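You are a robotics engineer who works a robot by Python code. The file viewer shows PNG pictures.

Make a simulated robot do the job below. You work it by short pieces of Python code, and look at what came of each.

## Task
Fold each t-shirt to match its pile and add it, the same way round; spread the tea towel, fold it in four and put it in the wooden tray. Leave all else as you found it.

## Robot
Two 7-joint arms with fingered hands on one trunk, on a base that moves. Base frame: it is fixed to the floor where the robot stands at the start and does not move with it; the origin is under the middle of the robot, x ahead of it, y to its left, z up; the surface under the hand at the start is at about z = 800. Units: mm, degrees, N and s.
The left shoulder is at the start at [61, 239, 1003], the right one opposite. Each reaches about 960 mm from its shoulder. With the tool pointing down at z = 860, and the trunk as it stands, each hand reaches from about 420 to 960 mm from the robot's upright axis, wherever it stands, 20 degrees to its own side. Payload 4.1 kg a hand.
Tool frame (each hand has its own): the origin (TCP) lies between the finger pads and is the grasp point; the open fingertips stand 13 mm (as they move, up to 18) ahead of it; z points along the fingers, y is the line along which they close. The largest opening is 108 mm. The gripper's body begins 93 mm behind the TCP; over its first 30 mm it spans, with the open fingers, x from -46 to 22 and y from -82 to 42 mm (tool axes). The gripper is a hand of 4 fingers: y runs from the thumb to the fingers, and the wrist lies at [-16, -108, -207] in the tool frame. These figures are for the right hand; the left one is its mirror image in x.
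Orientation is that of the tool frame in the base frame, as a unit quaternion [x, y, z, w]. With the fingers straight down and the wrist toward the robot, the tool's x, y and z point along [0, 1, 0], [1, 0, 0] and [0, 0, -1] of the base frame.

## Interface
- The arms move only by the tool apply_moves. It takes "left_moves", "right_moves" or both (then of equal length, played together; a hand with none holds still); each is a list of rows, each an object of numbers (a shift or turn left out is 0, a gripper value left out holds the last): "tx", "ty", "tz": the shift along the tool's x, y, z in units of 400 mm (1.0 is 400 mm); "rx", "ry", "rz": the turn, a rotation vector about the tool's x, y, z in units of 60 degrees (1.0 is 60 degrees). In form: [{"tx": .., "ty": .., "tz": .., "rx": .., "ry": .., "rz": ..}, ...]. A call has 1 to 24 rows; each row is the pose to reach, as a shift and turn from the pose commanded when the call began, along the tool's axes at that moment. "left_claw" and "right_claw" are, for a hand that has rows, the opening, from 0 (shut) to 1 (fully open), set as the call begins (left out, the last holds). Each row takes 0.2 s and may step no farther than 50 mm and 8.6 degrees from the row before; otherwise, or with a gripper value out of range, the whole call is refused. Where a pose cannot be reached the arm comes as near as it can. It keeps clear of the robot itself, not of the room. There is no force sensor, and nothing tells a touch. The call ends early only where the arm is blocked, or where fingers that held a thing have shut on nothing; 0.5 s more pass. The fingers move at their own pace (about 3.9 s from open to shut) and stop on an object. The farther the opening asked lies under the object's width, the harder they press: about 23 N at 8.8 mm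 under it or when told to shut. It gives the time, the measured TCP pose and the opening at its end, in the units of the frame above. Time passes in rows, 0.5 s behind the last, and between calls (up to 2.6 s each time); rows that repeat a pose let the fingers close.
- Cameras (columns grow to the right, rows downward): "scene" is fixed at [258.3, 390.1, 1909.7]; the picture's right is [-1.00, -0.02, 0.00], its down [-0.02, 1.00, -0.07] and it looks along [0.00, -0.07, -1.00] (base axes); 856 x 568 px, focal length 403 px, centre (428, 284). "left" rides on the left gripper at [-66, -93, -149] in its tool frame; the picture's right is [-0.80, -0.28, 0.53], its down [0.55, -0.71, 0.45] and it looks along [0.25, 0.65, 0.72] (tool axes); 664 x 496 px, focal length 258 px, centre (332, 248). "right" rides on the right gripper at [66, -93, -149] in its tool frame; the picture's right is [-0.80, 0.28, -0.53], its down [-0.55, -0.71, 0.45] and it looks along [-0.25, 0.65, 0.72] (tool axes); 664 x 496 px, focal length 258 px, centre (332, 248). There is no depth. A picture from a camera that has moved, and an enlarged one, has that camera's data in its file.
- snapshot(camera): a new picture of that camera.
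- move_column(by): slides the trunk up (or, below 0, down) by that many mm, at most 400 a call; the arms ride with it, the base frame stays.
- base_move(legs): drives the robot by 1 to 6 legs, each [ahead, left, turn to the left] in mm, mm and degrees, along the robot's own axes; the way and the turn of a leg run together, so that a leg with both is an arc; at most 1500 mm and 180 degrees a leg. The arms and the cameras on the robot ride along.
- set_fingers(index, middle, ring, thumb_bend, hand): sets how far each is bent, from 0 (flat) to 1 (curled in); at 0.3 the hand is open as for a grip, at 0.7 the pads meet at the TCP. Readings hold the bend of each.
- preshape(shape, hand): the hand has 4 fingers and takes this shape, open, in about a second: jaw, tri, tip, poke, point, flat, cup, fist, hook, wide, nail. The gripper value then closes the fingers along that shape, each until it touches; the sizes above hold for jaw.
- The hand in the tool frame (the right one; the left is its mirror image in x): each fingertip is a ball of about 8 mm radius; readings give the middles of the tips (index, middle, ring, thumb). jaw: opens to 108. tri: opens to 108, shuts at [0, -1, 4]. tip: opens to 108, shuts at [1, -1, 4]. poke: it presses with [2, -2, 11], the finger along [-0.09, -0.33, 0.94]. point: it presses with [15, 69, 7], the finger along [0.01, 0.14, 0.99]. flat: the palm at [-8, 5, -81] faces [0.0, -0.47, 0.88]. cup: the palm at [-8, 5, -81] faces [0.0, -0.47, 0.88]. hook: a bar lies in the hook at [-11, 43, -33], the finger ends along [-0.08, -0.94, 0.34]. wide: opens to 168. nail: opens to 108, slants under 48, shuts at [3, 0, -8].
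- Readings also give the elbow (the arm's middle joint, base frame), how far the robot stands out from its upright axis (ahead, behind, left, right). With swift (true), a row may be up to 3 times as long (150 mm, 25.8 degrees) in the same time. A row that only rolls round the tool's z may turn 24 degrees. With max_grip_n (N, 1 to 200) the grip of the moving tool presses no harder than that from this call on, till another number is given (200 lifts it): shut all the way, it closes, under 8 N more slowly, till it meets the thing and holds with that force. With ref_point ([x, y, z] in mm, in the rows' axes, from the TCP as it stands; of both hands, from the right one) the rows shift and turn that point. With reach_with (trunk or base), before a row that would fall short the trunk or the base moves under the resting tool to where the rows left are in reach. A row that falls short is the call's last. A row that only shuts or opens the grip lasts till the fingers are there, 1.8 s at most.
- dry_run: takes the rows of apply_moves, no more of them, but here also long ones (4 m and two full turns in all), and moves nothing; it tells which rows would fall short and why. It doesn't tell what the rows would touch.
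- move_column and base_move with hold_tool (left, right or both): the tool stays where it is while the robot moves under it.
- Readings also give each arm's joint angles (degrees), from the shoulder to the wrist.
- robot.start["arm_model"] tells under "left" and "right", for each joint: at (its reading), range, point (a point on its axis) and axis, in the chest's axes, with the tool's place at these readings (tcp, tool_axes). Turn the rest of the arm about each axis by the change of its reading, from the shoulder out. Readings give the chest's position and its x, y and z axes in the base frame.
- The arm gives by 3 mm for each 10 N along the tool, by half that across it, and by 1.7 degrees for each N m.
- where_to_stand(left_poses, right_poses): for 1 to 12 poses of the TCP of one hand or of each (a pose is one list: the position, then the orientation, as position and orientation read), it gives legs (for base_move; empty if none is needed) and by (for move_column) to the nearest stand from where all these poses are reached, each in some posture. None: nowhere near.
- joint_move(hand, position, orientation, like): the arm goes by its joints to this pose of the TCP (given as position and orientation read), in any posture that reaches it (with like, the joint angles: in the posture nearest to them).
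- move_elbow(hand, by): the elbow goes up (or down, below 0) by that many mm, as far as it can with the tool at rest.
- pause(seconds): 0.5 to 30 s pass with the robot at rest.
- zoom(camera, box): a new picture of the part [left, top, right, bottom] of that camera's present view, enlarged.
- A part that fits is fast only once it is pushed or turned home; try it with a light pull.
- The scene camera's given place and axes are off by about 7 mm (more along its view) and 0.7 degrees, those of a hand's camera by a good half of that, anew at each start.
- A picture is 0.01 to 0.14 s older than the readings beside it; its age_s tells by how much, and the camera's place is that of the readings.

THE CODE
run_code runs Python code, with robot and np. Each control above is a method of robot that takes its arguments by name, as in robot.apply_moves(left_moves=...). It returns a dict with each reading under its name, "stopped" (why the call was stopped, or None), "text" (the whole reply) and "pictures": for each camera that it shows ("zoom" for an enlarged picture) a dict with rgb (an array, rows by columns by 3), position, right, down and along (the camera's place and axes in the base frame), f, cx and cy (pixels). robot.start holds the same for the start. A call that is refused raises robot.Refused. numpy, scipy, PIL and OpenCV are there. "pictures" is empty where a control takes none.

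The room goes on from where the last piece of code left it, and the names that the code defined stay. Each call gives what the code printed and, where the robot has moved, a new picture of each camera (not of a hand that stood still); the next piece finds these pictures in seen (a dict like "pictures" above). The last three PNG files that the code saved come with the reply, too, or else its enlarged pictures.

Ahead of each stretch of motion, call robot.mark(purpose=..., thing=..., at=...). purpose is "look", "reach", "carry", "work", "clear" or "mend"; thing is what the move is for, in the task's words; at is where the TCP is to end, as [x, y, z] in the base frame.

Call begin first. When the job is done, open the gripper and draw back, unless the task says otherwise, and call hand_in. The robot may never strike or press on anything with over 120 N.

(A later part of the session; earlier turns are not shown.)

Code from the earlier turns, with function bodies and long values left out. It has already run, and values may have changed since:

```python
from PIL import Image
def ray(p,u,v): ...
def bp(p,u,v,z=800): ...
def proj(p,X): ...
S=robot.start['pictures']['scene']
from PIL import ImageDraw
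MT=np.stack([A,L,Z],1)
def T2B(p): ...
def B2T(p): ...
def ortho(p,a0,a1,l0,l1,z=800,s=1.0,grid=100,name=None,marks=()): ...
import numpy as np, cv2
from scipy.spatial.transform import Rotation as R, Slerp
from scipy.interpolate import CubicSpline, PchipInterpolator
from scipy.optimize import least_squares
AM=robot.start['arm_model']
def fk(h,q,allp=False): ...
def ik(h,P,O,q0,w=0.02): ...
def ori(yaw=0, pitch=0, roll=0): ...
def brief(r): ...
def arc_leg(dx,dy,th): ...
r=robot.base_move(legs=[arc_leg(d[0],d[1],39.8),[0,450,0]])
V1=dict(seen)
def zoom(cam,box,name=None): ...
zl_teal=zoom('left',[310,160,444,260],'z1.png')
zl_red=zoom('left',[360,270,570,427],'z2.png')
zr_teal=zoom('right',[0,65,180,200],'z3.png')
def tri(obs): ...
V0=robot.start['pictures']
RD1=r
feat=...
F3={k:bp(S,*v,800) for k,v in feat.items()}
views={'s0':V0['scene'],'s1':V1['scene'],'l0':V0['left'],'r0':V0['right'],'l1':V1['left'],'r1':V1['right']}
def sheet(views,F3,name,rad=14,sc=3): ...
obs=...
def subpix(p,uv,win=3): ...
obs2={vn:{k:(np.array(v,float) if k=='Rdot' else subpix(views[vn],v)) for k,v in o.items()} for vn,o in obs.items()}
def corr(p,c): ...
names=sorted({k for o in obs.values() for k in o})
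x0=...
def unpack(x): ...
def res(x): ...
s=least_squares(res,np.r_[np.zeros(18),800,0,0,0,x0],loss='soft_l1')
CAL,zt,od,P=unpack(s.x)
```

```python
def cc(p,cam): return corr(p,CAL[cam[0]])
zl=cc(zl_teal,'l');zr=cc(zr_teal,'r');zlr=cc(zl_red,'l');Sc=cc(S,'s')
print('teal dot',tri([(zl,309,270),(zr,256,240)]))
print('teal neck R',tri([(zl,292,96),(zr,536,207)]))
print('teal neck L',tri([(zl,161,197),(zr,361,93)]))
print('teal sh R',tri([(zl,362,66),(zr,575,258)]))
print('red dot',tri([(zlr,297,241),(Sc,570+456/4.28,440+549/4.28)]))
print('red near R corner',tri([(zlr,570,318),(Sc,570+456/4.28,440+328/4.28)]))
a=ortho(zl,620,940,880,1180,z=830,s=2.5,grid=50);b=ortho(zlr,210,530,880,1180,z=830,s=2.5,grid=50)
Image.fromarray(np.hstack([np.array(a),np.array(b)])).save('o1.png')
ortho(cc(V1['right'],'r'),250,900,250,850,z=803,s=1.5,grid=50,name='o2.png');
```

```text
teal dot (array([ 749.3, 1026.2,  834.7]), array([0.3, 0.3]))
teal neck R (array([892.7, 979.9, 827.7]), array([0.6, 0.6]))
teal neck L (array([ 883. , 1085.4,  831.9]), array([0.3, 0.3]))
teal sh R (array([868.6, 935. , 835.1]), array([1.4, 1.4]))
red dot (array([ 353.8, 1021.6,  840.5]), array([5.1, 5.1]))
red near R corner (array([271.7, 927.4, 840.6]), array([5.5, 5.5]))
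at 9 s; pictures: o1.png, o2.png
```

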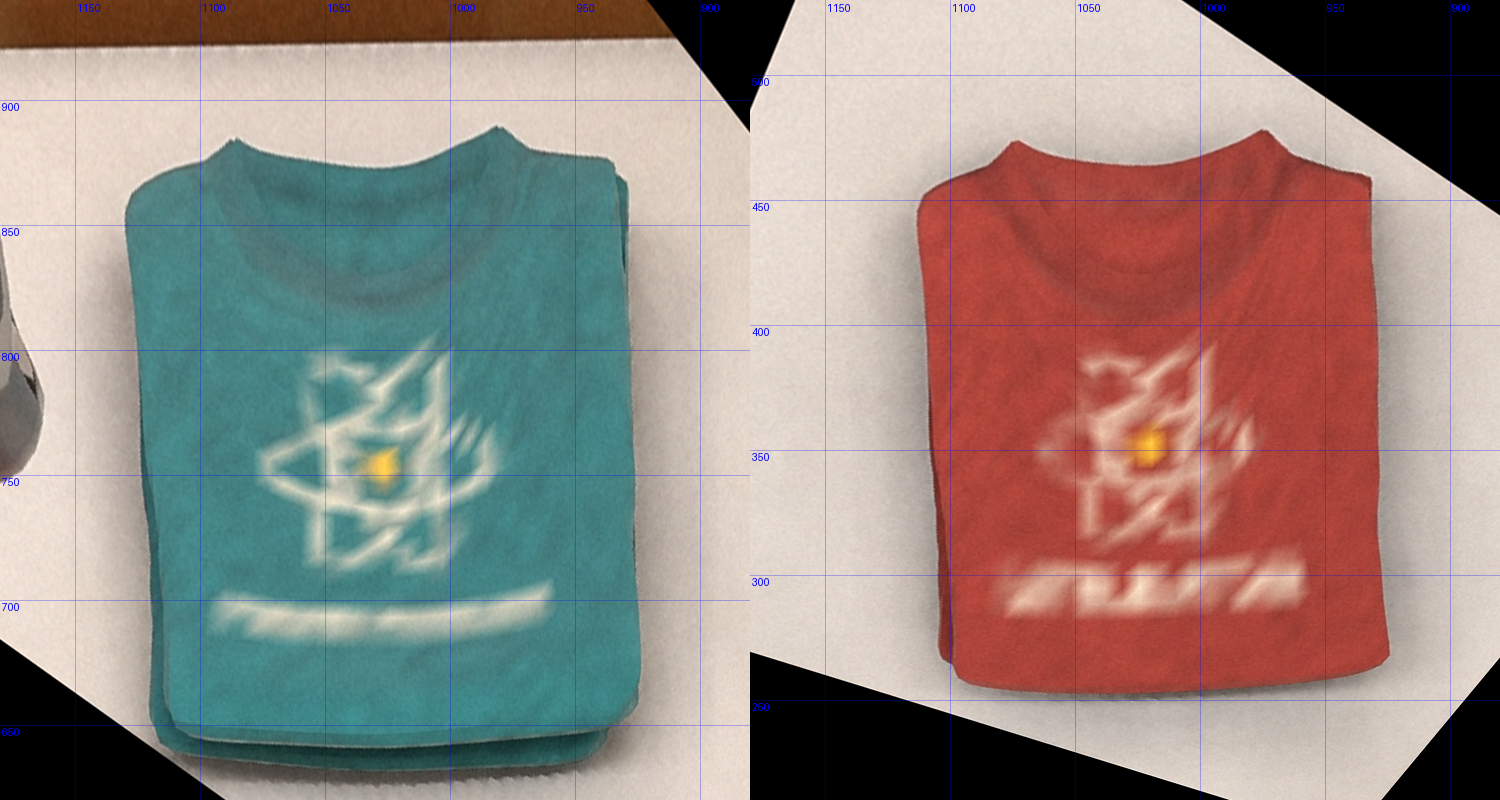

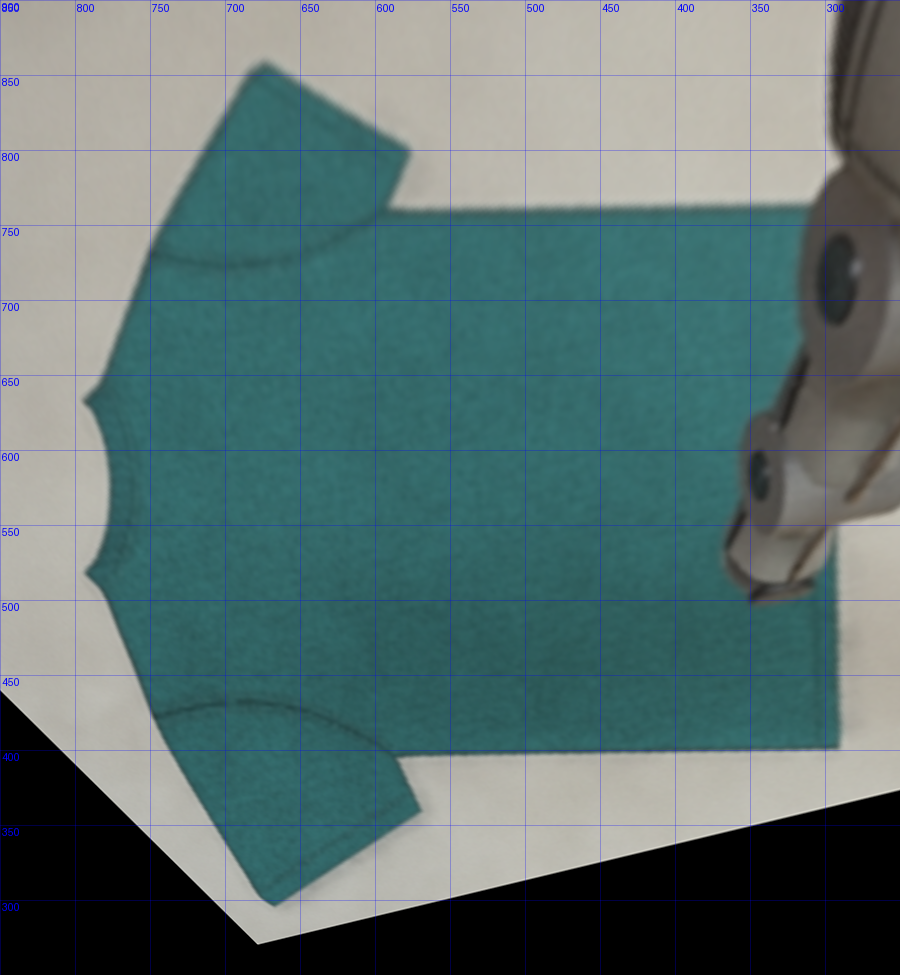

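```python
lib = r'''
H=('left','right')
ST={'r':None}; cmd={}
def meas(h,r=None):
    r=r or ST['r']; return B2T(r[h+'_position']), MT.T@R.from_quat(r[h+'_orientation']).as_matrix()
def sync(r,hs=H):
    ST['r']=r
    for h in hs: cmd[h]=meas(h,r)
def tips(h,r=None):
    p,O=meas(h,r); return p+np.array((r or ST['r'])[h+'_fingertips'])@O.T
def rows_of(h,poses):
    p0,O0=cmd[h]; out=[]
    for p,O in poses:
        t=O0.T@(np.asarray(p,float)-p0)/400; w=np.degrees(R.from_matrix(O0.T@O).as_rotvec())/60
        out.append(dict(tx=float(t[0]),ty=float(t[1]),tz=float(t[2]),rx=float(w[0]),ry=float(w[1]),rz=float(w[2])))
    return out
def ang(O1,O2): return np.degrees(R.from_matrix(O1.T@O2).magnitude())
def curve(way,kind='pchip',knots=None):
    P=np.array([w[0] for w in way],float); Os=R.from_matrix(np.array([w[1] for w in way]))
    if knots is None:
        d=[max(np.linalg.norm(P[i+1]-P[i]),ang(way[i][1],way[i+1][1])*3,1e-3) for i in range(len(P)-1)]
        knots=np.r_[0,np.cumsum(d)]
    k=np.array(knots,float)/knots[-1]
    f=PchipInterpolator(k,P) if kind=='pchip' else (CubicSpline(k,P,bc_type='natural') if kind=='spline' else (lambda s:np.array([np.interp(s,k,P[:,j]) for j in range(3)])))
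    sl=Slerp(k,Os)
    return lambda s:(np.array(f(min(max(s,0),1))),sl(min(max(s,0),1)).as_matrix())
def ease(n,e=2.0):
    i=np.arange(n)+.5; v=np.minimum(1,np.minimum(i+.3,n-i+.3)/e) if e>0 else np.ones(n); c=np.cumsum(v); return c/c[-1]
def sample(fs,v=42,w=8,e=2.0,nmin=1):
    for n in range(nmin,200):
        ss=ease(n,e); out={h:[f(s) for s in ss] for h,f in fs.items()}; ok=True
        for h,ps in out.items():
            q=[cmd[h]]+ps
            if max(np.linalg.norm(q[i+1][0]-q[i][0]) for i in range(n))>v or max(ang(q[i][1],q[i+1][1]) for i in range(n))>w: ok=False;break
        if ok: return out
    raise Exception('no sampling')
def plan(ways,kind='pchip',knots=None,**kw):
    return sample({h:curve([cmd[h]]+[(np.array(p,float),(cmd[h][1] if O is None else O)) for p,O in w],kind,knots) for h,w in ways.items()},**kw)
def play(traj,claw=None,quiet=False,**kw):
    n=len(next(iter(traj.values()))); nch=int(np.ceil(n/24)); idx=np.array_split(np.arange(n),nch)
    for j,ii in enumerate(idx):
        a=dict(kw)
        for h,ps in traj.items():
            a[h+'_moves']=rows_of(h,[ps[i] for i in ii])
            if claw and h in claw and claw[h] is not None and j==0: a[h+'_claw']=float(claw[h])/108
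        r=robot.apply_moves(**a); ST['r']=r
        for h,ps in traj.items(): cmd[h]=(np.array(ps[ii[-1]][0],float),ps[ii[-1]][1])
        err={h:np.linalg.norm(meas(h)[0]-cmd[h][0]) for h in traj}
        if r['stopped'] or max(err.values())>12:
            print('STOPPED',r['stopped'],err); print(r['text'][:600]); sync(r,list(traj)); state(); raise RuntimeError('stopped')
    if not quiet: state(list(traj))
    return r
def state(hs=H):
    r=ST['r']
    for h in hs:
        p,O=meas(h); print('t%.1f'%r['time'],h,p.round(1),'err',(p-cmd[h][0]).round(1),'%.1fdeg'%ang(O,cmd[h][1]),'w',r[h+'_gripper_width'],'tipz',tips(h)[:,2].round(1),'q',np.round(r[h+'_joint angles']).astype(int).tolist())
def dry(traj,step=None):
    n=len(next(iter(traj.values()))); ii=sorted(set(np.linspace(0,n-1,min(n,24)).round().astype(int)))
    r=robot.dry_run(**{h+'_moves':rows_of(h,[ps[i] for i in ii]) for h,ps in traj.items()}); print(r['text']); return r
def go(ways,claw=None,kind='pchip',knots=None,v=42,w=8,e=2.0,nmin=1,**kw):
    return play(plan(ways,kind,knots,v=v,w=w,e=e,nmin=nmin),claw,**kw)
def snap(cam): return cc(robot.snapshot(camera=cam)['pictures'][cam],cam)
'''
open('lib1.py','w').write(lib); exec(lib)
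sync(RD1); state()
O0=ori(0)
tr=plan({'left':[([335,720,960],O0),([338,657,850],O0)],'right':[([445,335,960],O0),([434,318,850],O0)]})
print(len(tr['left'])); dry(tr);
tr2={h:tr[h]+[(np.array(p,float),O) for p,O in w] for h,w in {'left':[([338,657,815],O0),([480,657,950],ori(0,-20)),([630,657,825],ori(0,-35)),([820,660,815],O0)],'right':[([434,318,815],O0),([480,318,860],ori(0,-20)),([540,318,825],ori(0,-35)),([730,318,815],O0)]}.items()}
dry(tr2);
```

```text
t8.6 left [ 315.  1039.1 1242.8] err [0. 0. 0.] 0.0deg w 107.6 tipz [1237.6 1238.7 1242.5 1240.9] q [-24, 83, 64, 134, 95, -92, 33]
t8.6 right [ 495.7  542.3 1238.3] err [0. 0. 0.] 0.0deg w 107.9 tipz [1234.5 1234.8 1238.3 1236.2] q [103, 43, -64, 101, -105, 95, -102]
16
left hand would fall short: row 3, 4, 5, 6, 7, 8, 9, 10, 11, 12, 13, 14, 15, 16 (row 3: joint 4 at its end (1 is at the shoulder); short by 15.0 mm and 0.0 degrees; another posture of the arm reaches the last pose; with reach_with the robot looks for a place from which the rows are in reach)
left fingertips at the last pose, as now bent (base frame): [[-109.0, 753.0, 847.0], [-120.0, 768.0, 847.0], [-132.0, 782.0, 851.0], [-213.0, 687.0, 849.0]]
right fingertips at the last pose, as now bent (base frame): [[169.0, 568.0, 847.0], [182.0, 554.0, 847.0], [194.0, 540.0, 851.0], [86.0, 478.0, 849.0]]
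left hand would fall short: row 3, 4, 5, 6, 7, 8, 9, 10, 11, 12, 13, 14, 15, 16, 17, 18, 19, 20 (row 3: joint 4 at its end (1 is at the shoulder); short by 15.0 mm and 0.0 degrees; the last pose is in reach with the trunk moved by -50.0 mm; with reach_with the robot looks for a place from which the rows are in reach)
left fingertips at the last pose, as now bent (base frame): [[259.0, 1064.0, 813.0], [248.0, 1079.0, 813.0], [236.0, 1093.0, 817.0], [155.0, 998.0, 814.0]]
right fingertips at the last pose, as now bent (base frame): [[397.0, 757.0, 812.0], [410.0, 743.0, 812.0], [421.0, 730.0, 816.0], [313.0, 667.0, 814.0]]
at 9 s; pictures: scene
```

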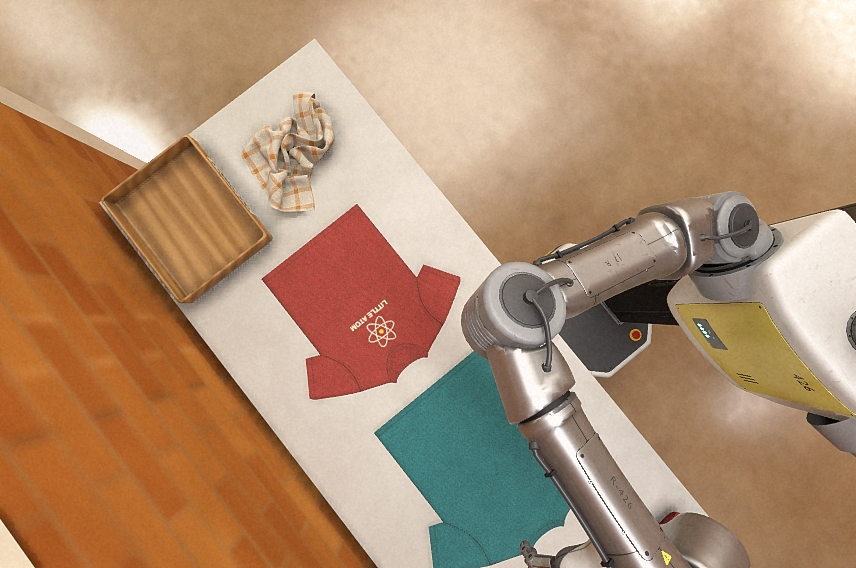

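```python
tr=plan({'left':[([370,930,1010],O0),([350,720,900],O0),([338,657,850],O0)],'right':[([480,440,1080],O0),([445,335,920],O0),([434,318,850],O0)]},kind='spline')
print(len(tr['left']),min(p[2] for p,O in tr['left']),min(p[2] for p,O in tr['right'])); dry(tr);
tr2={h:tr[h]+[(np.array(p,float),O) for p,O in w] for h,w in {'left':[([338,657,815],O0),([480,657,950],ori(0,-20)),([630,657,825],ori(0,-35)),([820,660,815],O0)],'right':[([434,318,815],O0),([480,318,860],ori(0,-20)),([540,318,825],ori(0,-35)),([730,318,815],O0)]}.items()}
dry(tr2);
```

```text
17 850.0000000000001 850.0
left hand would fall short: row 12, 13, 14, 15, 16, 17 (row 12: joint 1, 2, 4 at its end (1 is at the shoulder); short by 12.0 mm and 0.0 degrees; another posture of the arm reaches the last pose; with reach_with the robot looks for a place from which the rows are in reach)
left fingertips at the last pose, as now bent (base frame): [[-109.0, 753.0, 847.0], [-120.0, 768.0, 847.0], [-132.0, 782.0, 851.0], [-213.0, 687.0, 849.0]]
right fingertips at the last pose, as now bent (base frame): [[169.0, 568.0, 847.0], [182.0, 554.0, 847.0], [194.0, 540.0, 851.0], [86.0, 478.0, 849.0]]
left hand would fall short: row 12, 13, 14, 15, 16, 17, 18, 19, 20, 21 (row 12: joint 1, 2, 4 at its end (1 is at the shoulder); short by 12.0 mm and 0.0 degrees; the last pose is in reach with the trunk moved by -50.0 mm; with reach_with the robot looks for a place from which the rows are in reach)
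left fingertips at the last pose, as now bent (base frame): [[259.0, 1064.0, 813.0], [248.0, 1079.0, 813.0], [236.0, 1093.0, 817.0], [155.0, 998.0, 814.0]]
right fingertips at the last pose, as now bent (base frame): [[397.0, 757.0, 812.0], [410.0, 743.0, 812.0], [421.0, 730.0, 816.0], [313.0, 667.0, 814.0]]
at 9 s; pictures: scene
```

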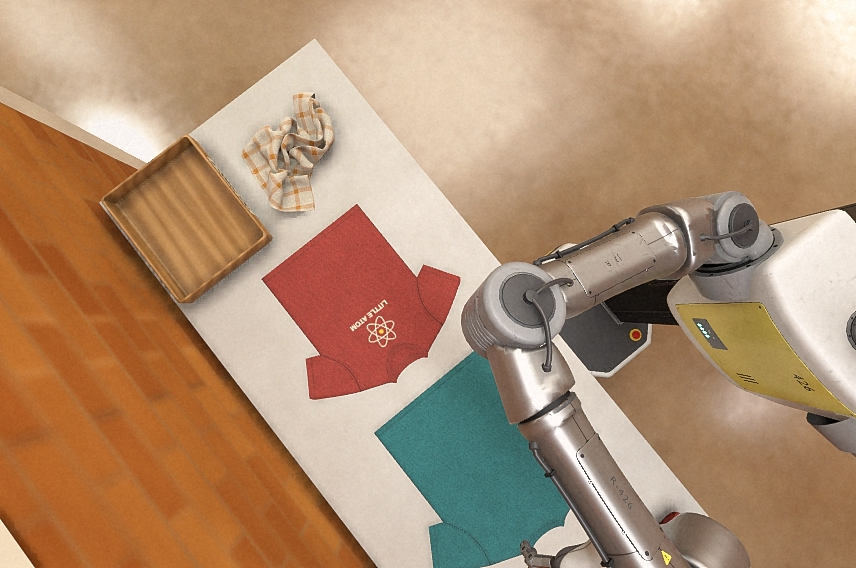

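```python
lib=r'''
def chest(r=None):
    r=r or ST['r']; C=np.array(r['chest axes']).T; U,_,Vt=np.linalg.svd(C); return B2T(r['chest position']), MT.T@(U@Vt)
def ikT(h,p,O,q0,ch=None,w=0.02):
    c,C=ch or chest(); return ik(h,C.T@(np.asarray(p,float)-c),C.T@O,q0,w)
def margin(h,q):
    rg=np.array(AM[h]['range']); return np.minimum(q-rg[:,0],rg[:,1]-q)
def postures(h,p,O,ch=None,n=40,seed=0):
    rs=np.random.RandomState(seed); rg=np.array(AM[h]['range']); out=[]
    c,C=ch or chest()
    for i in range(n):
        q,e=ikT(h,p,O,rg[:,0]+rs.rand(7)*(rg[:,1]-rg[:,0]),ch,w=0.002)
        if e<1.5 and all(np.abs(q-o).max()>15 for o in out): out.append(q)
    for q in sorted(out,key=lambda q:-margin(h,q).min()):
        print(q.round().astype(int).tolist(),'margin',int(margin(h,q).min()),'elbow',(C@fk(h,q,True)[2][3]+c).round())
    return out
def follow(h,poses,q0=None,ch=None,every=1):
    q=np.array(q0 if q0 is not None else ST['r'][h+'_joint angles'],float); c,C=ch or chest()
    for i,(p,O) in enumerate(poses):
        q,e=ikT(h,p,O,q,ch,w=0.05)
        if i%every==0 or e>2 or i==len(poses)-1: print(i,np.round(p),q.round().astype(int).tolist(),'err %.0f'%e,'elb',(C@fk(h,q,True)[2][3]+c).round())
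    return q
'''
open('lib2.py','w').write(lib); exec(lib)
follow('left',tr['left'],every=2)
postures('left',[338,657,815],O0);
follow('right',tr['right'],every=4)
postures('right',[434,318,815],O0);
```

```text
0 [ 319. 1035. 1228.] [-25, 83, 61, 134, 92, -89, 33] err 0 elb [ -54. 1149. 1238.]
2 [ 339. 1015. 1156.] [-27, 81, 49, 140, 81, -80, 37] err 0 elb [ -60. 1147. 1221.]
4 [ 356.  987. 1087.] [-25, 81, 31, 143, 67, -72, 43] err 0 elb [ -53. 1147. 1211.]
6 [ 368.  948. 1028.] [-32, 96, 14, 144, 47, -52, 64] err 0 elb [ -22. 1149. 1297.]
8 [371. 894. 985.] [-56, 122, 17, 141, 13, -39, 106] err 0 elb [  84. 1108. 1400.]
10 [366. 826. 952.] [-66, 139, 20, 142, 0, -47, 131] err 0 elb [ 186. 1052. 1414.]
11 [361. 791. 937.] [-66, 147, 19, 143, -1, -50, 139] err 10 elb [ 223. 1018. 1421.]
12 [356. 757. 921.] [-66, 147, 21, 144, 1, -49, 139] err 40 elb [ 224. 1017. 1421.]
13 [351. 724. 902.] [-66, 147, 22, 144, 1, -47, 139] err 72 elb [ 224. 1017. 1421.]
14 [345. 694. 881.] [-66, 147, 23, 144, 1, -44, 139] err 104 elb [ 224. 1017. 1422.]
15 [340. 668. 860.] [-66, 147, 23, 144, 0, -42, 140] err 134 elb [ 224. 1017. 1422.]
16 [338. 657. 850.] [-66, 147, 23, 144, -1, -42, 140] err 148 elb [ 224. 1017. 1422.]
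[-7, 13, -43, 132, -19, -89, 38] margin 12 elbow [-25. 833. 873.]
[7, 32, -59, 134, -12, -93, 65] margin 10 elbow [ 66. 948. 917.]
[91, 27, -127, 131, -155, 78, -34] margin 9 elbow [ 405.  807. 1275.]
[18, 40, -71, 135, -8, -93, 80] margin 9 elbow [128. 989. 961.]
[56, 48, -113, 137, 1, -89, 121] margin 6 elbow [ 298.  990. 1119.]
[74, 42, -132, 137, 3, -85, 140] margin 6 elbow [ 359.  935. 1193.]
[48, 48, -78, 133, -163, 90, -86] margin 1 elbow [ 275.  999. 1092.]
[-21, -23, -23, 129, -28, -78, -3] margin 0 elbow [-79. 604. 913.]
0 [ 495.  536. 1228.] [102, 43, -64, 101, -105, 94, -102] err 0 elb [ 373.  189. 1403.]
4 [ 487.  476. 1132.] [92, 51, -68, 114, -113, 89, -97] err 0 elb [ 364.  128. 1351.]
8 [ 471.  407. 1037.] [82, 59, -73, 123, -123, 82, -95] err 0 elb [ 333.   64. 1303.]
12 [449. 344. 941.] [70, 66, -78, 127, -136, 73, -93] err 0 elb [ 291.   16. 1257.]
16 [434. 318. 850.] [60, 64, -83, 125, -150, 68, -90] err 0 elb [ 274.    6. 1206.]
[-2, -2, -12, 123, -9, -86, 9] margin 20 elbow [ 27. 309. 867.]
[0, 15, -23, 124, -3, -85, 28] margin 19 elbow [ 37. 205. 877.]
[5, 32, -36, 126, 2, -83, 48] margin 18 elbow [ 70. 106. 919.]
[14, 46, -51, 127, 5, -79, 67] margin 17 elbow [119.  37. 982.]
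[45, 62, -92, 128, 6, -70, 101] margin 16 elbow [ 232.   -5. 1132.]
[81, 55, -137, 126, 0, -61, 137] margin 10 elbow [ 337.   68. 1266.]
[57, 62, -84, 122, -154, 66, -89] margin 9 elbow [ 275.   12. 1182.]
[35, 59, -56, 121, -154, 72, -108] margin 9 elbow [ 209.   -3. 1097.]
[82, 54, -116, 122, -157, 60, -63] margin 7 elbow [ 347.   83. 1275.]
[16, 47, -30, 121, -158, 78, -132] margin 6 elbow [132.  29. 995.]
[2, -23, 4, 122, -17, -83, -15] margin 0 elbow [ 45. 438. 898.]
at 9 s; pictures: none, as the robot has not moved
```

```python
def seq(way,n=6):
    out=[]
    for i in range(len(way)-1):
        f=curve([(np.array(way[i][0],float),way[i][1]),(np.array(way[i+1][0],float),way[i+1][1])],'lin')
        out+=[f((k+1)/n) for k in range(n)]
    return out
wl=[([380,660,930],O0),([338,657,815],O0),([480,657,950],ori(0,-20)),([630,657,825],ori(0,-35)),([700,660,880],O0),([820,660,815],O0),([680,660,950],ori(0,15)),([530,660,825],ori(0,30)),([520,400,900],ori(-60)),([510,320,820],ori(-60)),([510,540,1020],ori(-60)),([510,760,830],ori(-60))]
wr=[([440,330,930],O0),([434,318,815],O0),([480,318,860],ori(0,-20)),([540,318,825],ori(0,-35)),([650,318,880],O0),([730,318,815],O0),([680,318,860],ori(0,15)),([620,318,825],ori(0,30)),([650,320,900],ori(60)),([650,320,820],ori(60)),([650,540,1020],ori(60)),([650,760,830],ori(60))]
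print('left');follow('left',seq(wl),q0=[35,48,-85,140,-5,-90,95],every=6)
print('right now');follow('right',seq(wr),q0=[70,66,-78,127,-136,73,-93],every=6)
print('right flipped');follow('right',seq(wr),q0=[40,60,-85,128,6,-70,95],every=6);
```

```text
left
0 [373. 660. 911.] [30, 42, -66, 144, 8, -105, 81] err 0 elb [ 203.  989. 1004.]
6 [362. 657. 838.] [25, 42, -70, 136, 4, -96, 82] err 0 elb [173. 992. 987.]
12 [505. 657. 929.] [47, 38, -49, 115, 50, -101, 69] err 0 elb [ 300.  946. 1069.]
18 [642. 658. 834.] [57, 24, -54, 67, 54, -83, 46] err 0 elb [ 352.  846. 1084.]
24 [720. 660. 869.] [53, 28, -56, 76, 29, -66, 57] err 0 elb [ 334.  874. 1068.]
29 [820. 660. 815.] [73, 9, -100, 21, 81, -31, 43] err 7 elb [ 380.  720. 1133.]
30 [797. 660. 838.] [73, 24, -98, 50, 54, -36, 70] err 0 elb [ 389.  812. 1161.]
36 [655. 660. 929.] [68, 48, -92, 104, 12, -63, 102] err 0 elb [ 340.  966. 1188.]
42 [528. 617. 838.] [55, 44, -101, 111, -18, -71, 111] err 0 elb [ 305.  969. 1102.]
48 [518. 387. 887.] [94, 22, -117, 96, 37, -22, 77] err 0 elb [ 408.  764. 1283.]
54 [510. 357. 853.] [90, 16, -116, 91, 36, -23, 77] err 0 elb [ 406.  736. 1248.]
60 [510. 577. 988.] [105, 51, -126, 118, 36, -13, 70] err 0 elb [ 348.  923. 1400.]
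65 [510. 760. 830.] [78, 63, -123, 104, 22, 0, 57] err 0 elb [ 294. 1035. 1271.]
right now
0 [439. 328. 911.] [66, 67, -80, 128, -141, 71, -92] err 0 elb [ 280.    6. 1243.]
6 [442. 318. 822.] [59, 62, -84, 119, -147, 64, -93] err 0 elb [ 281.   14. 1194.]
12 [490. 318. 854.] [67, 59, -84, 96, -111, 61, -122] err 0 elb [ 313.   41. 1221.]
18 [558. 318. 834.] [67, 49, -82, 73, -99, 63, -140] err 0 elb [ 343.   88. 1192.]
24 [663. 318. 869.] [69, 51, -80, 78, -126, 48, -122] err 0 elb [ 342.   82. 1207.]
30 [722. 318. 822.] [66, 42, -79, 59, -125, 39, -131] err 0 elb [ 359.  128. 1167.]
36 [670. 318. 854.] [59, 52, -72, 90, -160, 50, -102] err 0 elb [ 315.   63. 1160.]
37 [660. 318. 848.] [56, 52, -71, 93, -164, 51, -100] err 4 elb [ 307.   57. 1150.]
38 [650. 318. 842.] [41, 49, -49, 94, -164, 51, -118] err 19 elb [ 261.   50. 1078.]
39 [640. 318. 837.] [16, 19, -2, 94, -164, 47, -172] err 24 elb [146. 172. 911.]
40 [630. 318. 831.] [13, 19, -2, 95, -164, 43, -172] err 27 elb [129. 170. 905.]
41 [620. 318. 825.] [10, 19, -3, 96, -164, 39, -172] err 29 elb [111. 169. 900.]
42 [625. 318. 838.] [15, 26, -9, 97, -161, 45, -172] err 0 elb [143. 137. 924.]
45 [640. 319. 875.] [81, 57, -113, 81, -91, 3, -172] err 14 elb [ 336.   67. 1278.]
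46 [645. 320. 888.] [90, 54, -123, 84, -90, 2, -172] err 55 elb [ 350.   92. 1315.]
48 [650. 320. 887.] [101, 35, -146, 67, -149, -31, -96] err 0 elb [ 395.  217. 1351.]
54 [650. 357. 853.] [98, 31, -144, 64, -148, -27, -95] err 0 elb [ 404.  239. 1324.]
60 [650. 577. 988.] [119, 12, -146, 66, -148, -25, -69] err 0 elb [ 370.  400. 1416.]
64 [650. 723. 862.] [101, -11, -147, 35, -164, -25, -46] err 2 elb [ 355.  496. 1252.]
65 [650. 760. 830.] [96, -14, -147, 29, -164, -23, -47] err 22 elb [ 345.  506. 1217.]
right flipped
0 [439. 328. 911.] [49, 65, -80, 139, 19, -79, 95] err 0 elb [ 237.  -12. 1162.]
6 [442. 318. 822.] [43, 62, -84, 128, 14, -71, 94] err 0 elb [ 227.   -4. 1123.]
12 [490. 318. 854.] [58, 59, -80, 117, 54, -70, 78] err 0 elb [ 287.   25. 1177.]
18 [558. 318. 834.] [62, 50, -79, 96, 67, -69, 63] err 0 elb [ 327.   75. 1168.]
24 [663. 318. 869.] [58, 50, -77, 95, 34, -57, 75] err 0 elb [ 316.   69. 1149.]
30 [722. 318. 822.] [58, 42, -78, 76, 33, -47, 71] err 0 elb [ 334.  116. 1118.]
36 [670. 318. 854.] [46, 49, -72, 94, 3, -53, 88] err 0 elb [ 278.   60. 1087.]
42 [625. 318. 838.] [39, 53, -73, 98, -17, -44, 94] err 0 elb [ 234.   30. 1073.]
48 [650. 320. 887.] [89, 50, -133, 76, 13, 22, 81] err 0 elb [ 363.  111. 1301.]
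54 [650. 357. 853.] [86, 45, -131, 75, 15, 18, 80] err 0 elb [ 375.  132. 1273.]
60 [650. 577. 988.] [109, 26, -138, 78, 22, 15, 101] err 0 elb [ 395.  292. 1386.]
65 [650. 760. 830.] [81, -10, -147, 14, 10, 32, 127] err 4 elb [ 351.  457. 1137.]
at 9 s; pictures: none, as the robot has not moved
```

```python
def jmove(h,p,O,like):
    r=robot.joint_move(hand=h,position=T2B(p).tolist(),orientation=R.from_matrix(MT@O).as_quat().tolist(),like=[float(x) for x in like]); sync(r,[h]); print(r['stopped']); state([h]); print('elbow',B2T(r[h+'_elbow']).round()); return r
def mark(purpose,thing,at): robot.mark(purpose=purpose,thing=thing,at=T2B(at).round(1).tolist())
mark('reach','teal t-shirt',[440,322,930])
q,e=ikT('right',[440,322,930],O0,[40,60,-75,139,15,-82,88]);print(q.round(),e)
jmove('right',[440,322,930],O0,q)
mark('reach','teal t-shirt',[400,690,920])
q,e=ikT('left',[400,690,920],O0,[40,50,-80,141,5,-97,92]);print(q.round(),e)
jmove('left',[400,690,920],O0,q);
```

```text
[ 43.  65. -70. 141.  22. -82.  89.] 0.0014273316348538845
None
t13.3 right [440.5 321.7 929.7] err [0. 0. 0.] 0.0deg w 107.9 tipz [925.6 926.  929.5 927.8] q [41, 64, -68, 141, 22, -83, 87]
elbow [ 216.  -16. 1137.]
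[ 42.  55. -74. 144.  16. -93.  92.] 0.002431491169938549
None
t17.8 left [399.6 690.2 919.8] err [0. 0. 0.] 0.0deg w 107.6 tipz [914.3 915.4 919.2 918.2] q [40, 54, -71, 144, 16, -95, 90]
elbow [ 228. 1038. 1083.]
at 18 s; pictures: scene, right, left
```

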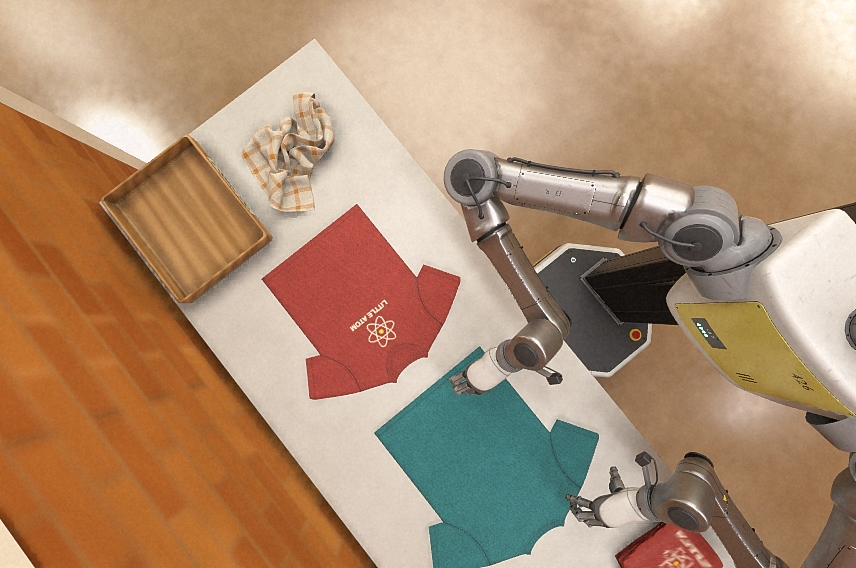

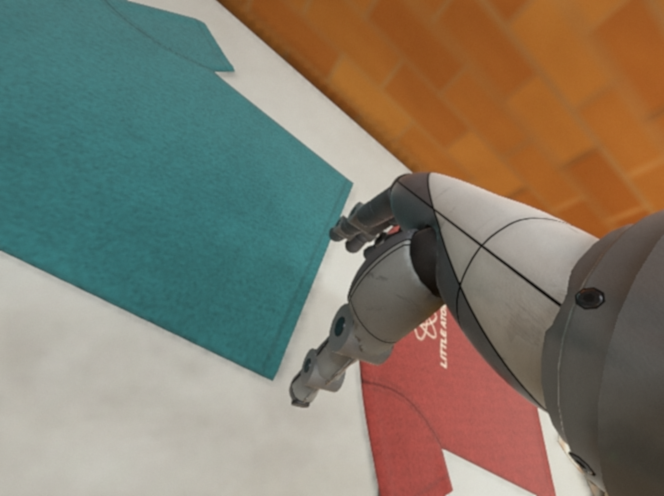

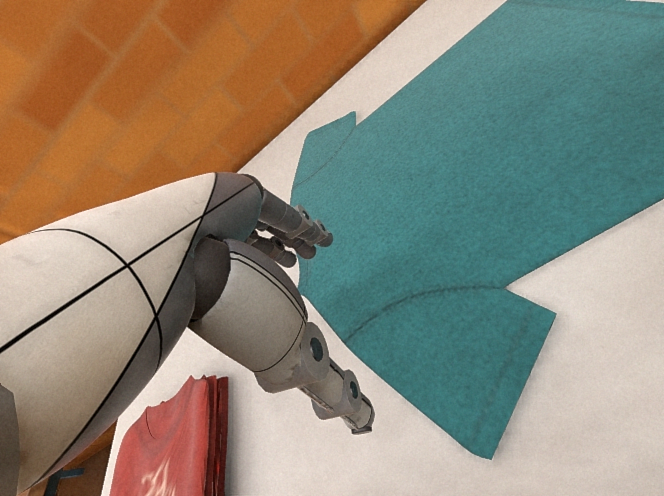

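```python
V2=dict(seen); views['l2']=V2['left']; views['r2']=V2['right']; views['s2']=V2['scene']
obs['l2']=dict(TSn2=(490,460),TSn1=(557,314),TAn=(505,288),TSf1=(356,111),TAf=(355,125),TSf2=(306,134))
obs['r2']=dict(THn=(273,380),THf=(353,182),TSf1=(235,71),TAf=(214,71),TSf2=(203,22),RSn1=(452,491),RAn=(442,450))
obs['s2']=dict(TSn2=(599,434),TSn1=(556,420),TAn=(550,432),TNn=(564,525),TNf=(530,554))
obs2={vn:{k:(np.array(v,float) if k=='Rdot' else subpix(views[vn],v)) for k,v in o.items()} for vn,o in obs.items()}
def res(x):
    C,zt,od,P=unpack(x); out=[]
    for vn,o in obs2.items():
        p=corr(views[vn],C[vn[0]])
        if vn in('l0','r0'):
            Rz=R.from_euler('z',od[2],degrees=True).as_matrix()
            p['position']=Rz@p['position']+[od[0],od[1],0]
            for k in('right','down','along'): p[k]=Rz@p[k]
        for k,uv in o.items(): out+=list((proj(p,[*P[k],zt+(0 if k=='TC' else 2)])-uv)/0.7)
    out+=list(C['s']/[5,5,9,.5,.5,.5])+list(C['l']/[3,3,4,.35,.35,.35])+list(C['r']/[3,3,4,.35,.35,.35])+[(zt-800)/8]+list(od/[3,3,.2])
    return np.array(out)
s=least_squares(res,s.x,loss='soft_l1')
CAL,zt,od,P=unpack(s.x); print({k:v.round(2) for k,v in CAL.items()},zt,od,np.sqrt(np.mean(res(s.x)**2)))
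print(np.sqrt(np.diag(np.linalg.inv(s.jac.T@s.jac)))[:22].round(2))
for k in names: print(k,B2T([*P[k],0]).round()[:2],end='; ')
rr=res(s.x);i=0
for vn,o in obs2.items():
    print('\n',vn,end=' ')
    for k in o: print(k,(rr[i:i+2]*.7).round(1),end=' '); i+=2
zoom('left',[90,360,270,495],'z1.png'); zoom('left',[270,170,430,290],'z2.png');zoom('left',[290,350,420,450],'z3.png');
```

```text
{'s': array([-1.32, -0.12,  8.75, -0.38, -0.18, -0.31]), 'l': array([-0.69, -0.75, 12.03, -0.15, -0.56,  0.09]), 'r': array([ 1.11,  1.18, -4.43, -0.19,  0.36, -0.55])} 802.2323450683236 [-0.62913551 -1.71394039  0.07288325] 0.6930043102072921
[4.1  3.57 3.82 0.17 0.21 0.18 2.28 2.32 4.06 0.2  0.13 0.14 2.34 2.3
 3.98 0.11 0.17 0.15 3.69 2.17 2.24 0.12]
RAf [753.  45.]; RAn [418.  40.]; RHf [ 755. -218.]; RHn [ 422. -223.]; RNf [636. 230.]; RNn [530. 229.]; RSf1 [791.  29.]; RSf2 [844. 118.]; RSn1 [382.  21.]; RSn2 [325. 112.]; Rdot [584.  97.]; TAf [762. 590.]; TAn [394. 584.]; TC [ 227. -678.]; THf [763. 297.]; THn [400. 292.]; TNf [632. 795.]; TNn [518. 793.]; TSf1 [800. 576.]; TSf2 [860. 676.]; TSn1 [359. 569.]; TSn2 [296. 668.]; 
 s0 RHf [0.3 0. ] RHn [ 0.2 -0.1] RAn [0.1 0.1] RSn1 [-0.6 -0.8] RSn2 [ 0. -0.] RSf2 [-0.5 -0.6] RSf1 [-0.5  0.1] RAf [0.  0.1] Rdot [0.1 0.4] THf [ 0.1 -0.4] THn [-0.1  0.1] TAf [-0.2  0.1] TSf1 [-0.5  0.3] TNn [ 0.3 -0.2] TNf [-0.   0.1] TSn2 [-0.1 -0.1] 
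 s1 RHf [0.3 0. ] RHn [ 0.2 -0.1] RNn [-0.2 -0. ] RNf [2.5 0.7] TC [-0.2  0.1] Rdot [0.1 0.4] THf [ 0.1 -0.4] 
 l0 RHf [-0.6  0.1] RSf1 [0.  0.2] RSf2 [-0.1  0.4] RAf [-0.  0.] RNf [ 0.1 -0.3] RNn [-0.   0.1] Rdot [ 0.4 -0.1] THf [-0.2  0.1] 
 r0 RHf [0.2 0.2] RHn [-0.  -0.1] TC [0.  0.1] 
 l1 THf [-0.2 -0.2] TAf [ 0.1 -0.7] TSf1 [-0.2  0.3] TSf2 [0.4 0.9] TNf [ 0.4 -0.2] TNn [-1.1  0.1] 
 r1 RHf [ 0.1 -0.1] RSf1 [-0.1  0.4] RAf [0.3 0.1] Rdot [ 0.5 -0.5] RNn [0.2 0. ] THn [-0.1  0.3] TAf [-2.3  0.8] TSf1 [0.2 0. ] TSf2 [-0.5 -0.9] TNf [-0.1 -0.1] TNn [0.5 0.1] TSn2 [-0.1 -0.1] TSn1 [ 0. -0.] TAn [0.3 0.7] 
 l2 TSn2 [-0.  0.] TSn1 [0.  0.1] TAn [-0.3 -0. ] TSf1 [0.2 0.4] TAf [ 0.  -1.1] TSf2 [ 1.3 -0.6] 
 r2 THn [ 0.1 -0.1] THf [ 0.2 -0.2] TSf1 [-0.1  0.5] TAf [-0.2 -0.6] TSf2 [ 0.1 -0.5] RSn1 [-0.7  0. ] RAn [0.1 0. ] 
 s2 TSn2 [-0.2 -0.2] TSn1 [-0.3  0.2] TAn [0.2 0. ] TNn [ 0.4 -0.3] TNf [0.  0.2]
at 18 s; pictures: z1.png, z2.png, z3.png
```

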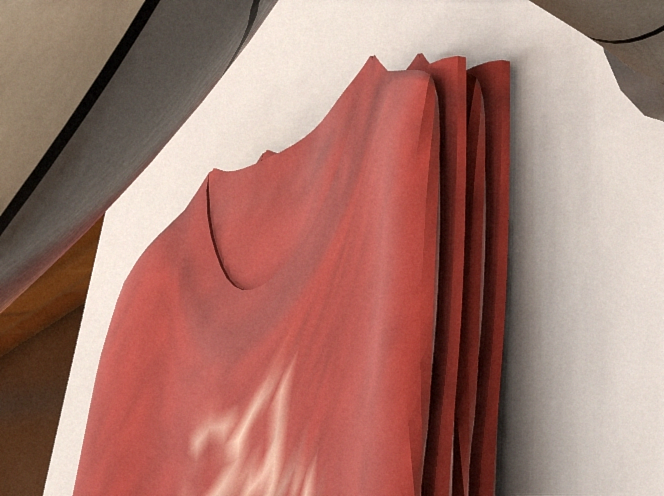

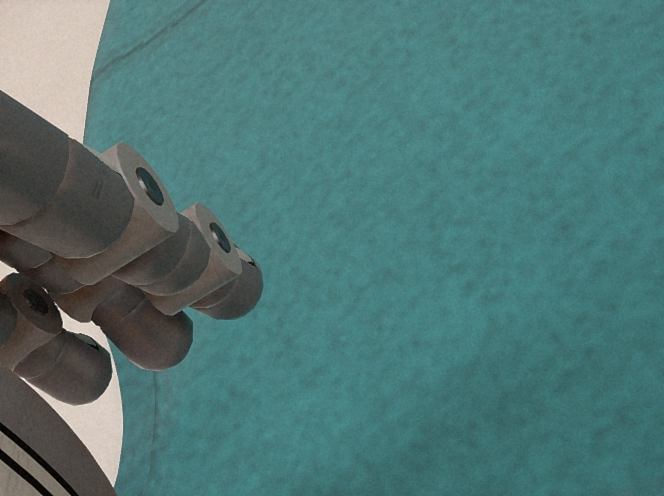

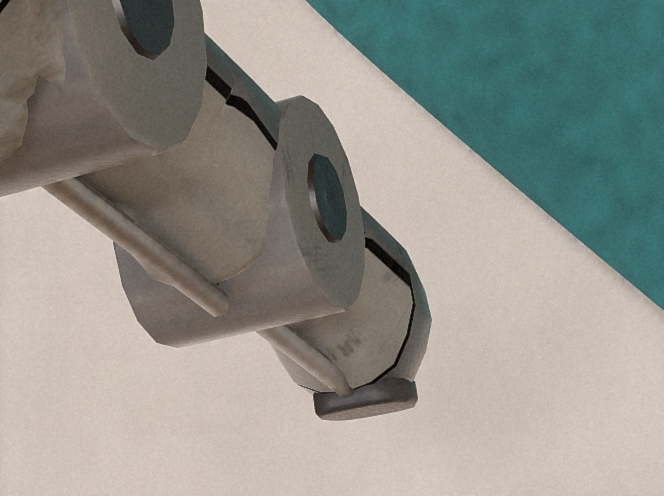

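```python
def show_tips(h,box,name):
    z=zoom(h,box); I=Image.fromarray(z['rgb']); d=ImageDraw.Draw(I)
    for p,col in ((z,(255,0,0)),(cc(z,h),(0,255,0))):
        for t in tips(h):
            X=T2B(t); u,v=proj(p,X); rad=8*p['f']/((X-p['position'])@p['along']); d.ellipse([u-rad,v-rad,u+rad,v+rad],outline=col)
    I.save(name)
show_tips('left',[200,200,520,440],'z1.png'); show_tips('right',[160,190,480,430],'z2.png')
```

```text
at 18 s; pictures: z1.png, z2.png
```

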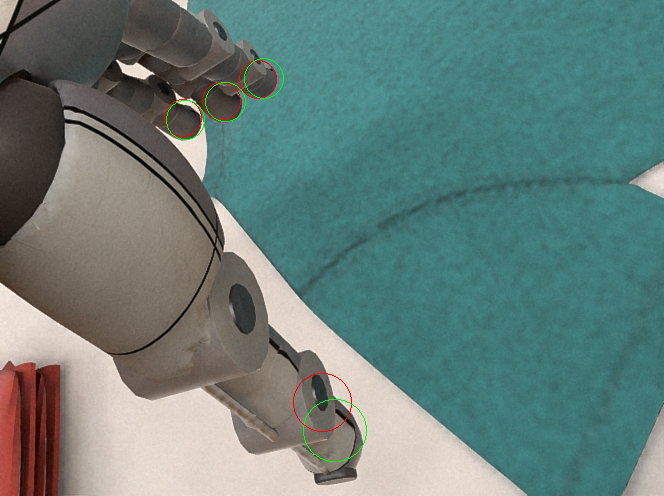

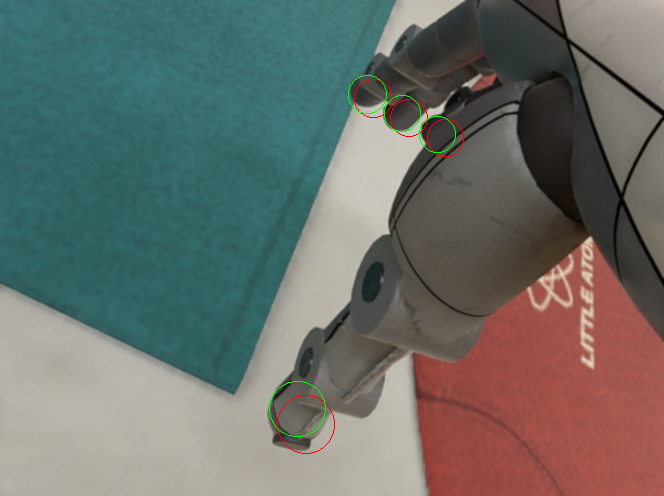

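```python
mark('reach','teal t-shirt',[342,655,828])
tr=plan({'left':[([362,664,862],O0),([342,655,828],O0)],'right':[([436,318,870],O0),([436,317,828],O0)]},nmin=10)
dry(tr)
r=play(tr,claw={'left':44,'right':44})
for h in H: print(r[h+'_fingertips'],r[h+'_bend'],tips(h).round(1).tolist(),B2T(r[h+'_elbow']).round())
```

```text
every row is in reach
left fingertips at the last pose, as now bent (base frame): [[-103.0, 755.0, 824.0], [-114.0, 770.0, 824.0], [-126.0, 784.0, 828.0], [-207.0, 689.0, 826.0]]
right fingertips at the last pose, as now bent (base frame): [[173.0, 569.0, 825.0], [186.0, 555.0, 825.0], [197.0, 541.0, 829.0], [89.0, 479.0, 826.0]]
t21.0 left [342.9 654.6 828.2] err [ 0.9 -0.4  0.2] 0.5deg w 44.5 tipz [823.7 824.2 828.7 824.4] q [31, 45, -84, 138, -4, -95, 93]
t21.0 right [435.7 317.5 828.2] err [-0.3  0.5  0.2] 0.5deg w 43.2 tipz [823.8 824.8 828.4 824.6] q [31, 59, -73, 130, 7, -75, 88]
[[-8.7, 29.7, 4.7], [10.6, 30.2, 4.3], [27.9, 30.7, -0.2], [1.7, -29.8, 3.6]] [0.54, 0.54, 0.53, 0.53] [[372.6, 645.9, 823.7], [373.1, 665.2, 824.2], [373.5, 682.5, 828.7], [313.1, 656.3, 824.4]] [ 195. 1005. 1012.]
[[7.5, 28.5, 4.6], [-9.7, 30.1, 3.6], [-28.1, 31.2, 0.0], [-2.3, -30.2, 3.4]] [0.54, 0.54, 0.53, 0.54] [[464.2, 324.9, 823.8], [465.8, 307.7, 824.8], [466.8, 289.3, 828.4], [405.5, 315.3, 824.6]] [ 186.   -5. 1078.]
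at 21 s; pictures: scene, right, left
```

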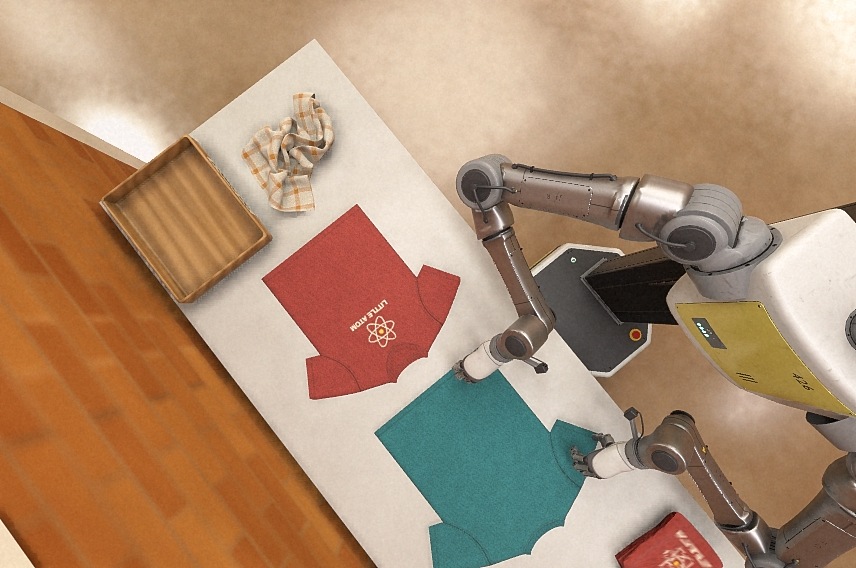

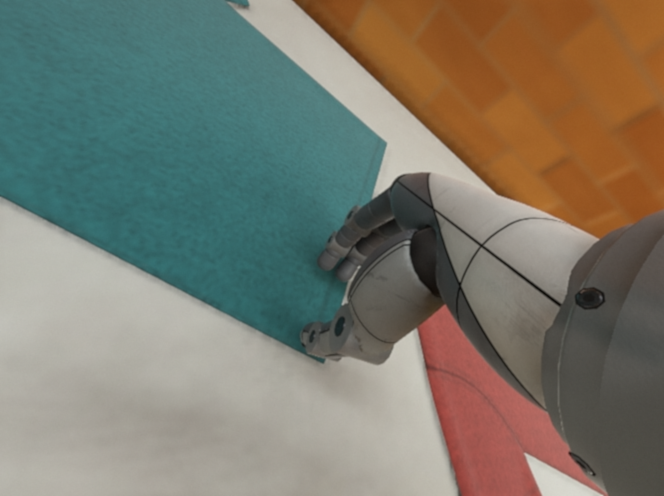

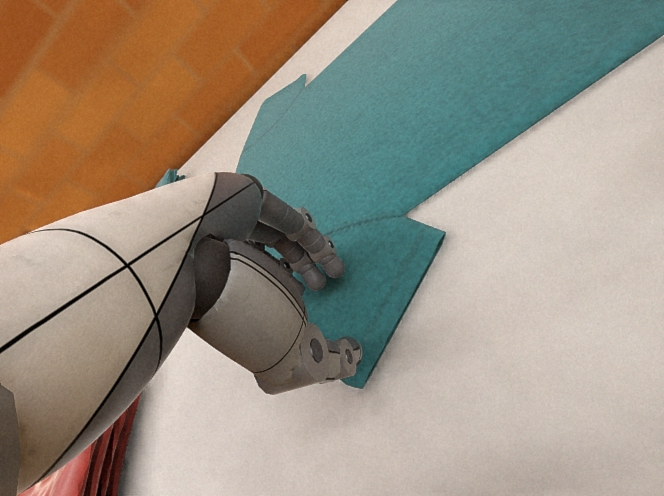

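```python
r=go({'left':[([341,655,815],O0)],'right':[([437,318,815],O0)]},v=6)
for h in H: print(r[h+'_fingertips'],r[h+'_bend'],tips(h).round(1).tolist())
zoom('left',[270,220,510,400],'z1.png'); zoom('right',[200,220,440,400],'z2.png');
```

```text
t22.3 left [342.1 654.6 815. ] err [ 1.1 -0.4  0. ] 0.5deg w 44.5 tipz [810.5 811.  815.5 811.2] q [30, 45, -84, 136, -5, -93, 94]
t22.3 right [437.1 318.5 815.5] err [0.1 0.5 0.5] 0.4deg w 43.2 tipz [811.1 812.1 815.7 811.9] q [31, 58, -73, 128, 6, -74, 88]
[[-8.7, 29.7, 4.7], [10.6, 30.2, 4.3], [27.9, 30.7, -0.2], [1.7, -29.8, 3.6]] [0.54, 0.54, 0.53, 0.53] [[371.8, 645.9, 810.5], [372.3, 665.2, 811.0], [372.8, 682.5, 815.5], [312.3, 656.3, 811.2]]
[[7.5, 28.5, 4.6], [-9.7, 30.1, 3.6], [-28.1, 31.2, 0.0], [-2.3, -30.2, 3.4]] [0.54, 0.54, 0.53, 0.54] [[465.6, 325.9, 811.1], [467.2, 308.7, 812.1], [468.2, 290.3, 815.7], [406.9, 316.3, 811.9]]
at 22 s; pictures: scene, right, left, z1.png, z2.png
```

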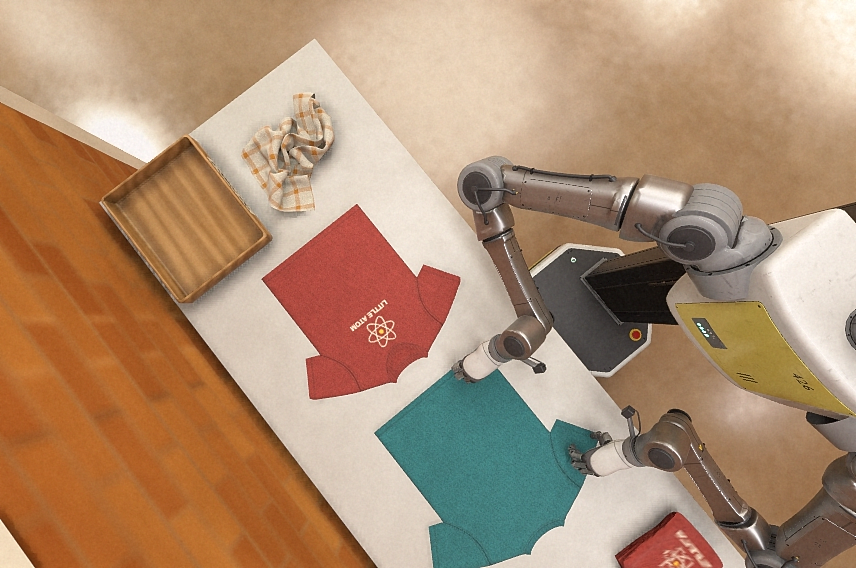

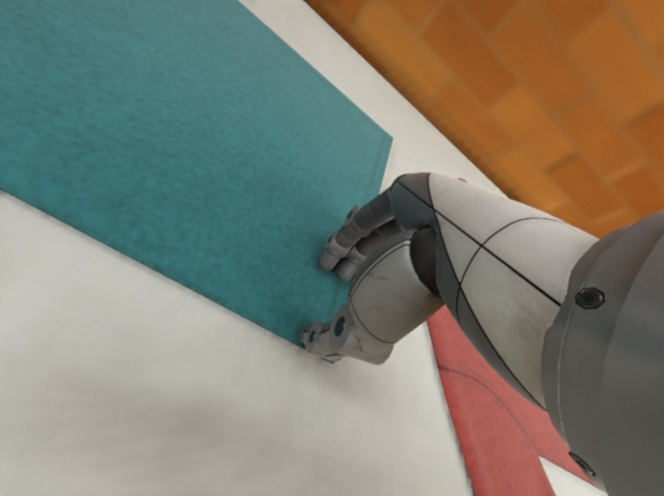

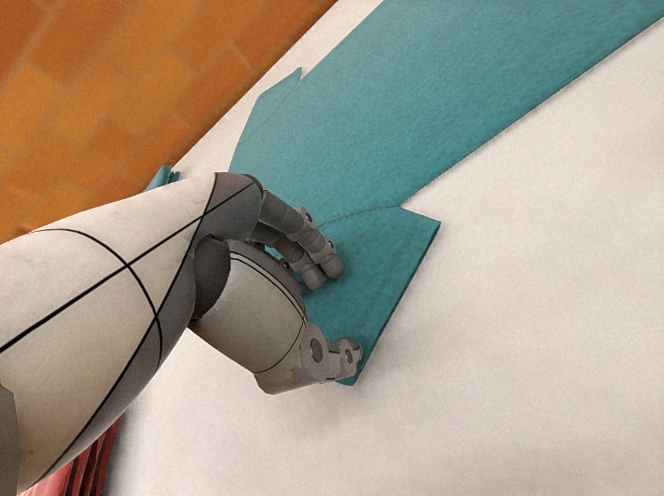

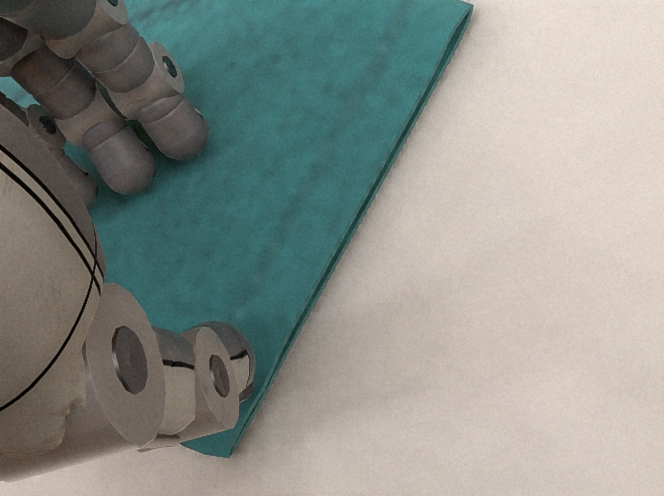

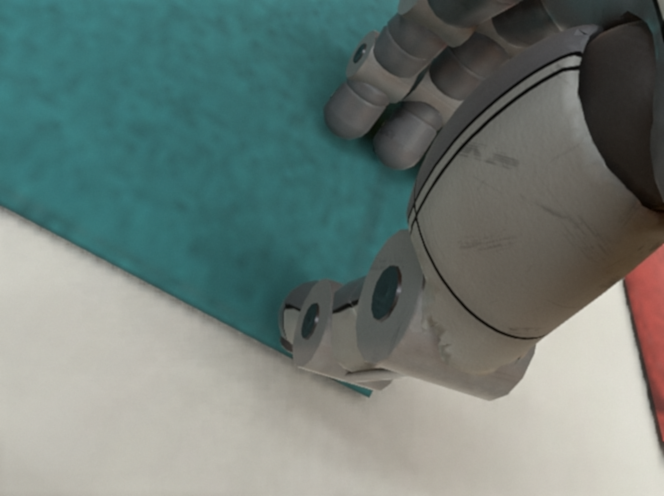

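```python
r=go({'left':[([341,655,811],O0)],'right':[([437,318,811],O0)]},v=6)
for h in H: print(r[h+'_fingertips'],r[h+'_bend'],tips(h).round(1).tolist())
zoom('left',[270,220,510,400],'z1.png'); zoom('right',[200,220,440,400],'z2.png');
```

```text
t23.0 left [342.3 654.7 814. ] err [ 1.3 -0.3  3. ] 0.5deg w 45.0 tipz [809.5 810.  814.5 810.2] q [30, 45, -84, 135, -5, -93, 94]
t23.0 right [437.3 319.1 813.7] err [0.3 1.1 2.7] 0.8deg w 43.7 tipz [810.5 810.5 814.  809.9] q [31, 58, -74, 128, 6, -73, 89]
[[-8.7, 29.7, 4.7], [10.6, 30.2, 4.3], [27.9, 30.7, -0.2], [1.7, -29.8, 3.6]] [0.54, 0.54, 0.53, 0.53] [[372.0, 645.9, 809.5], [372.5, 665.2, 810.0], [373.0, 682.5, 814.5], [312.5, 656.5, 810.2]]
[[8.2, 29.2, 3.6], [-9.7, 30.1, 3.6], [-28.1, 31.2, 0.0], [-2.3, -30.2, 3.4]] [0.54, 0.54, 0.53, 0.54] [[466.6, 327.2, 810.5], [467.4, 309.3, 810.5], [468.4, 290.9, 814.0], [407.1, 316.9, 809.9]]
at 23 s; pictures: scene, z1.png, z2.png
```

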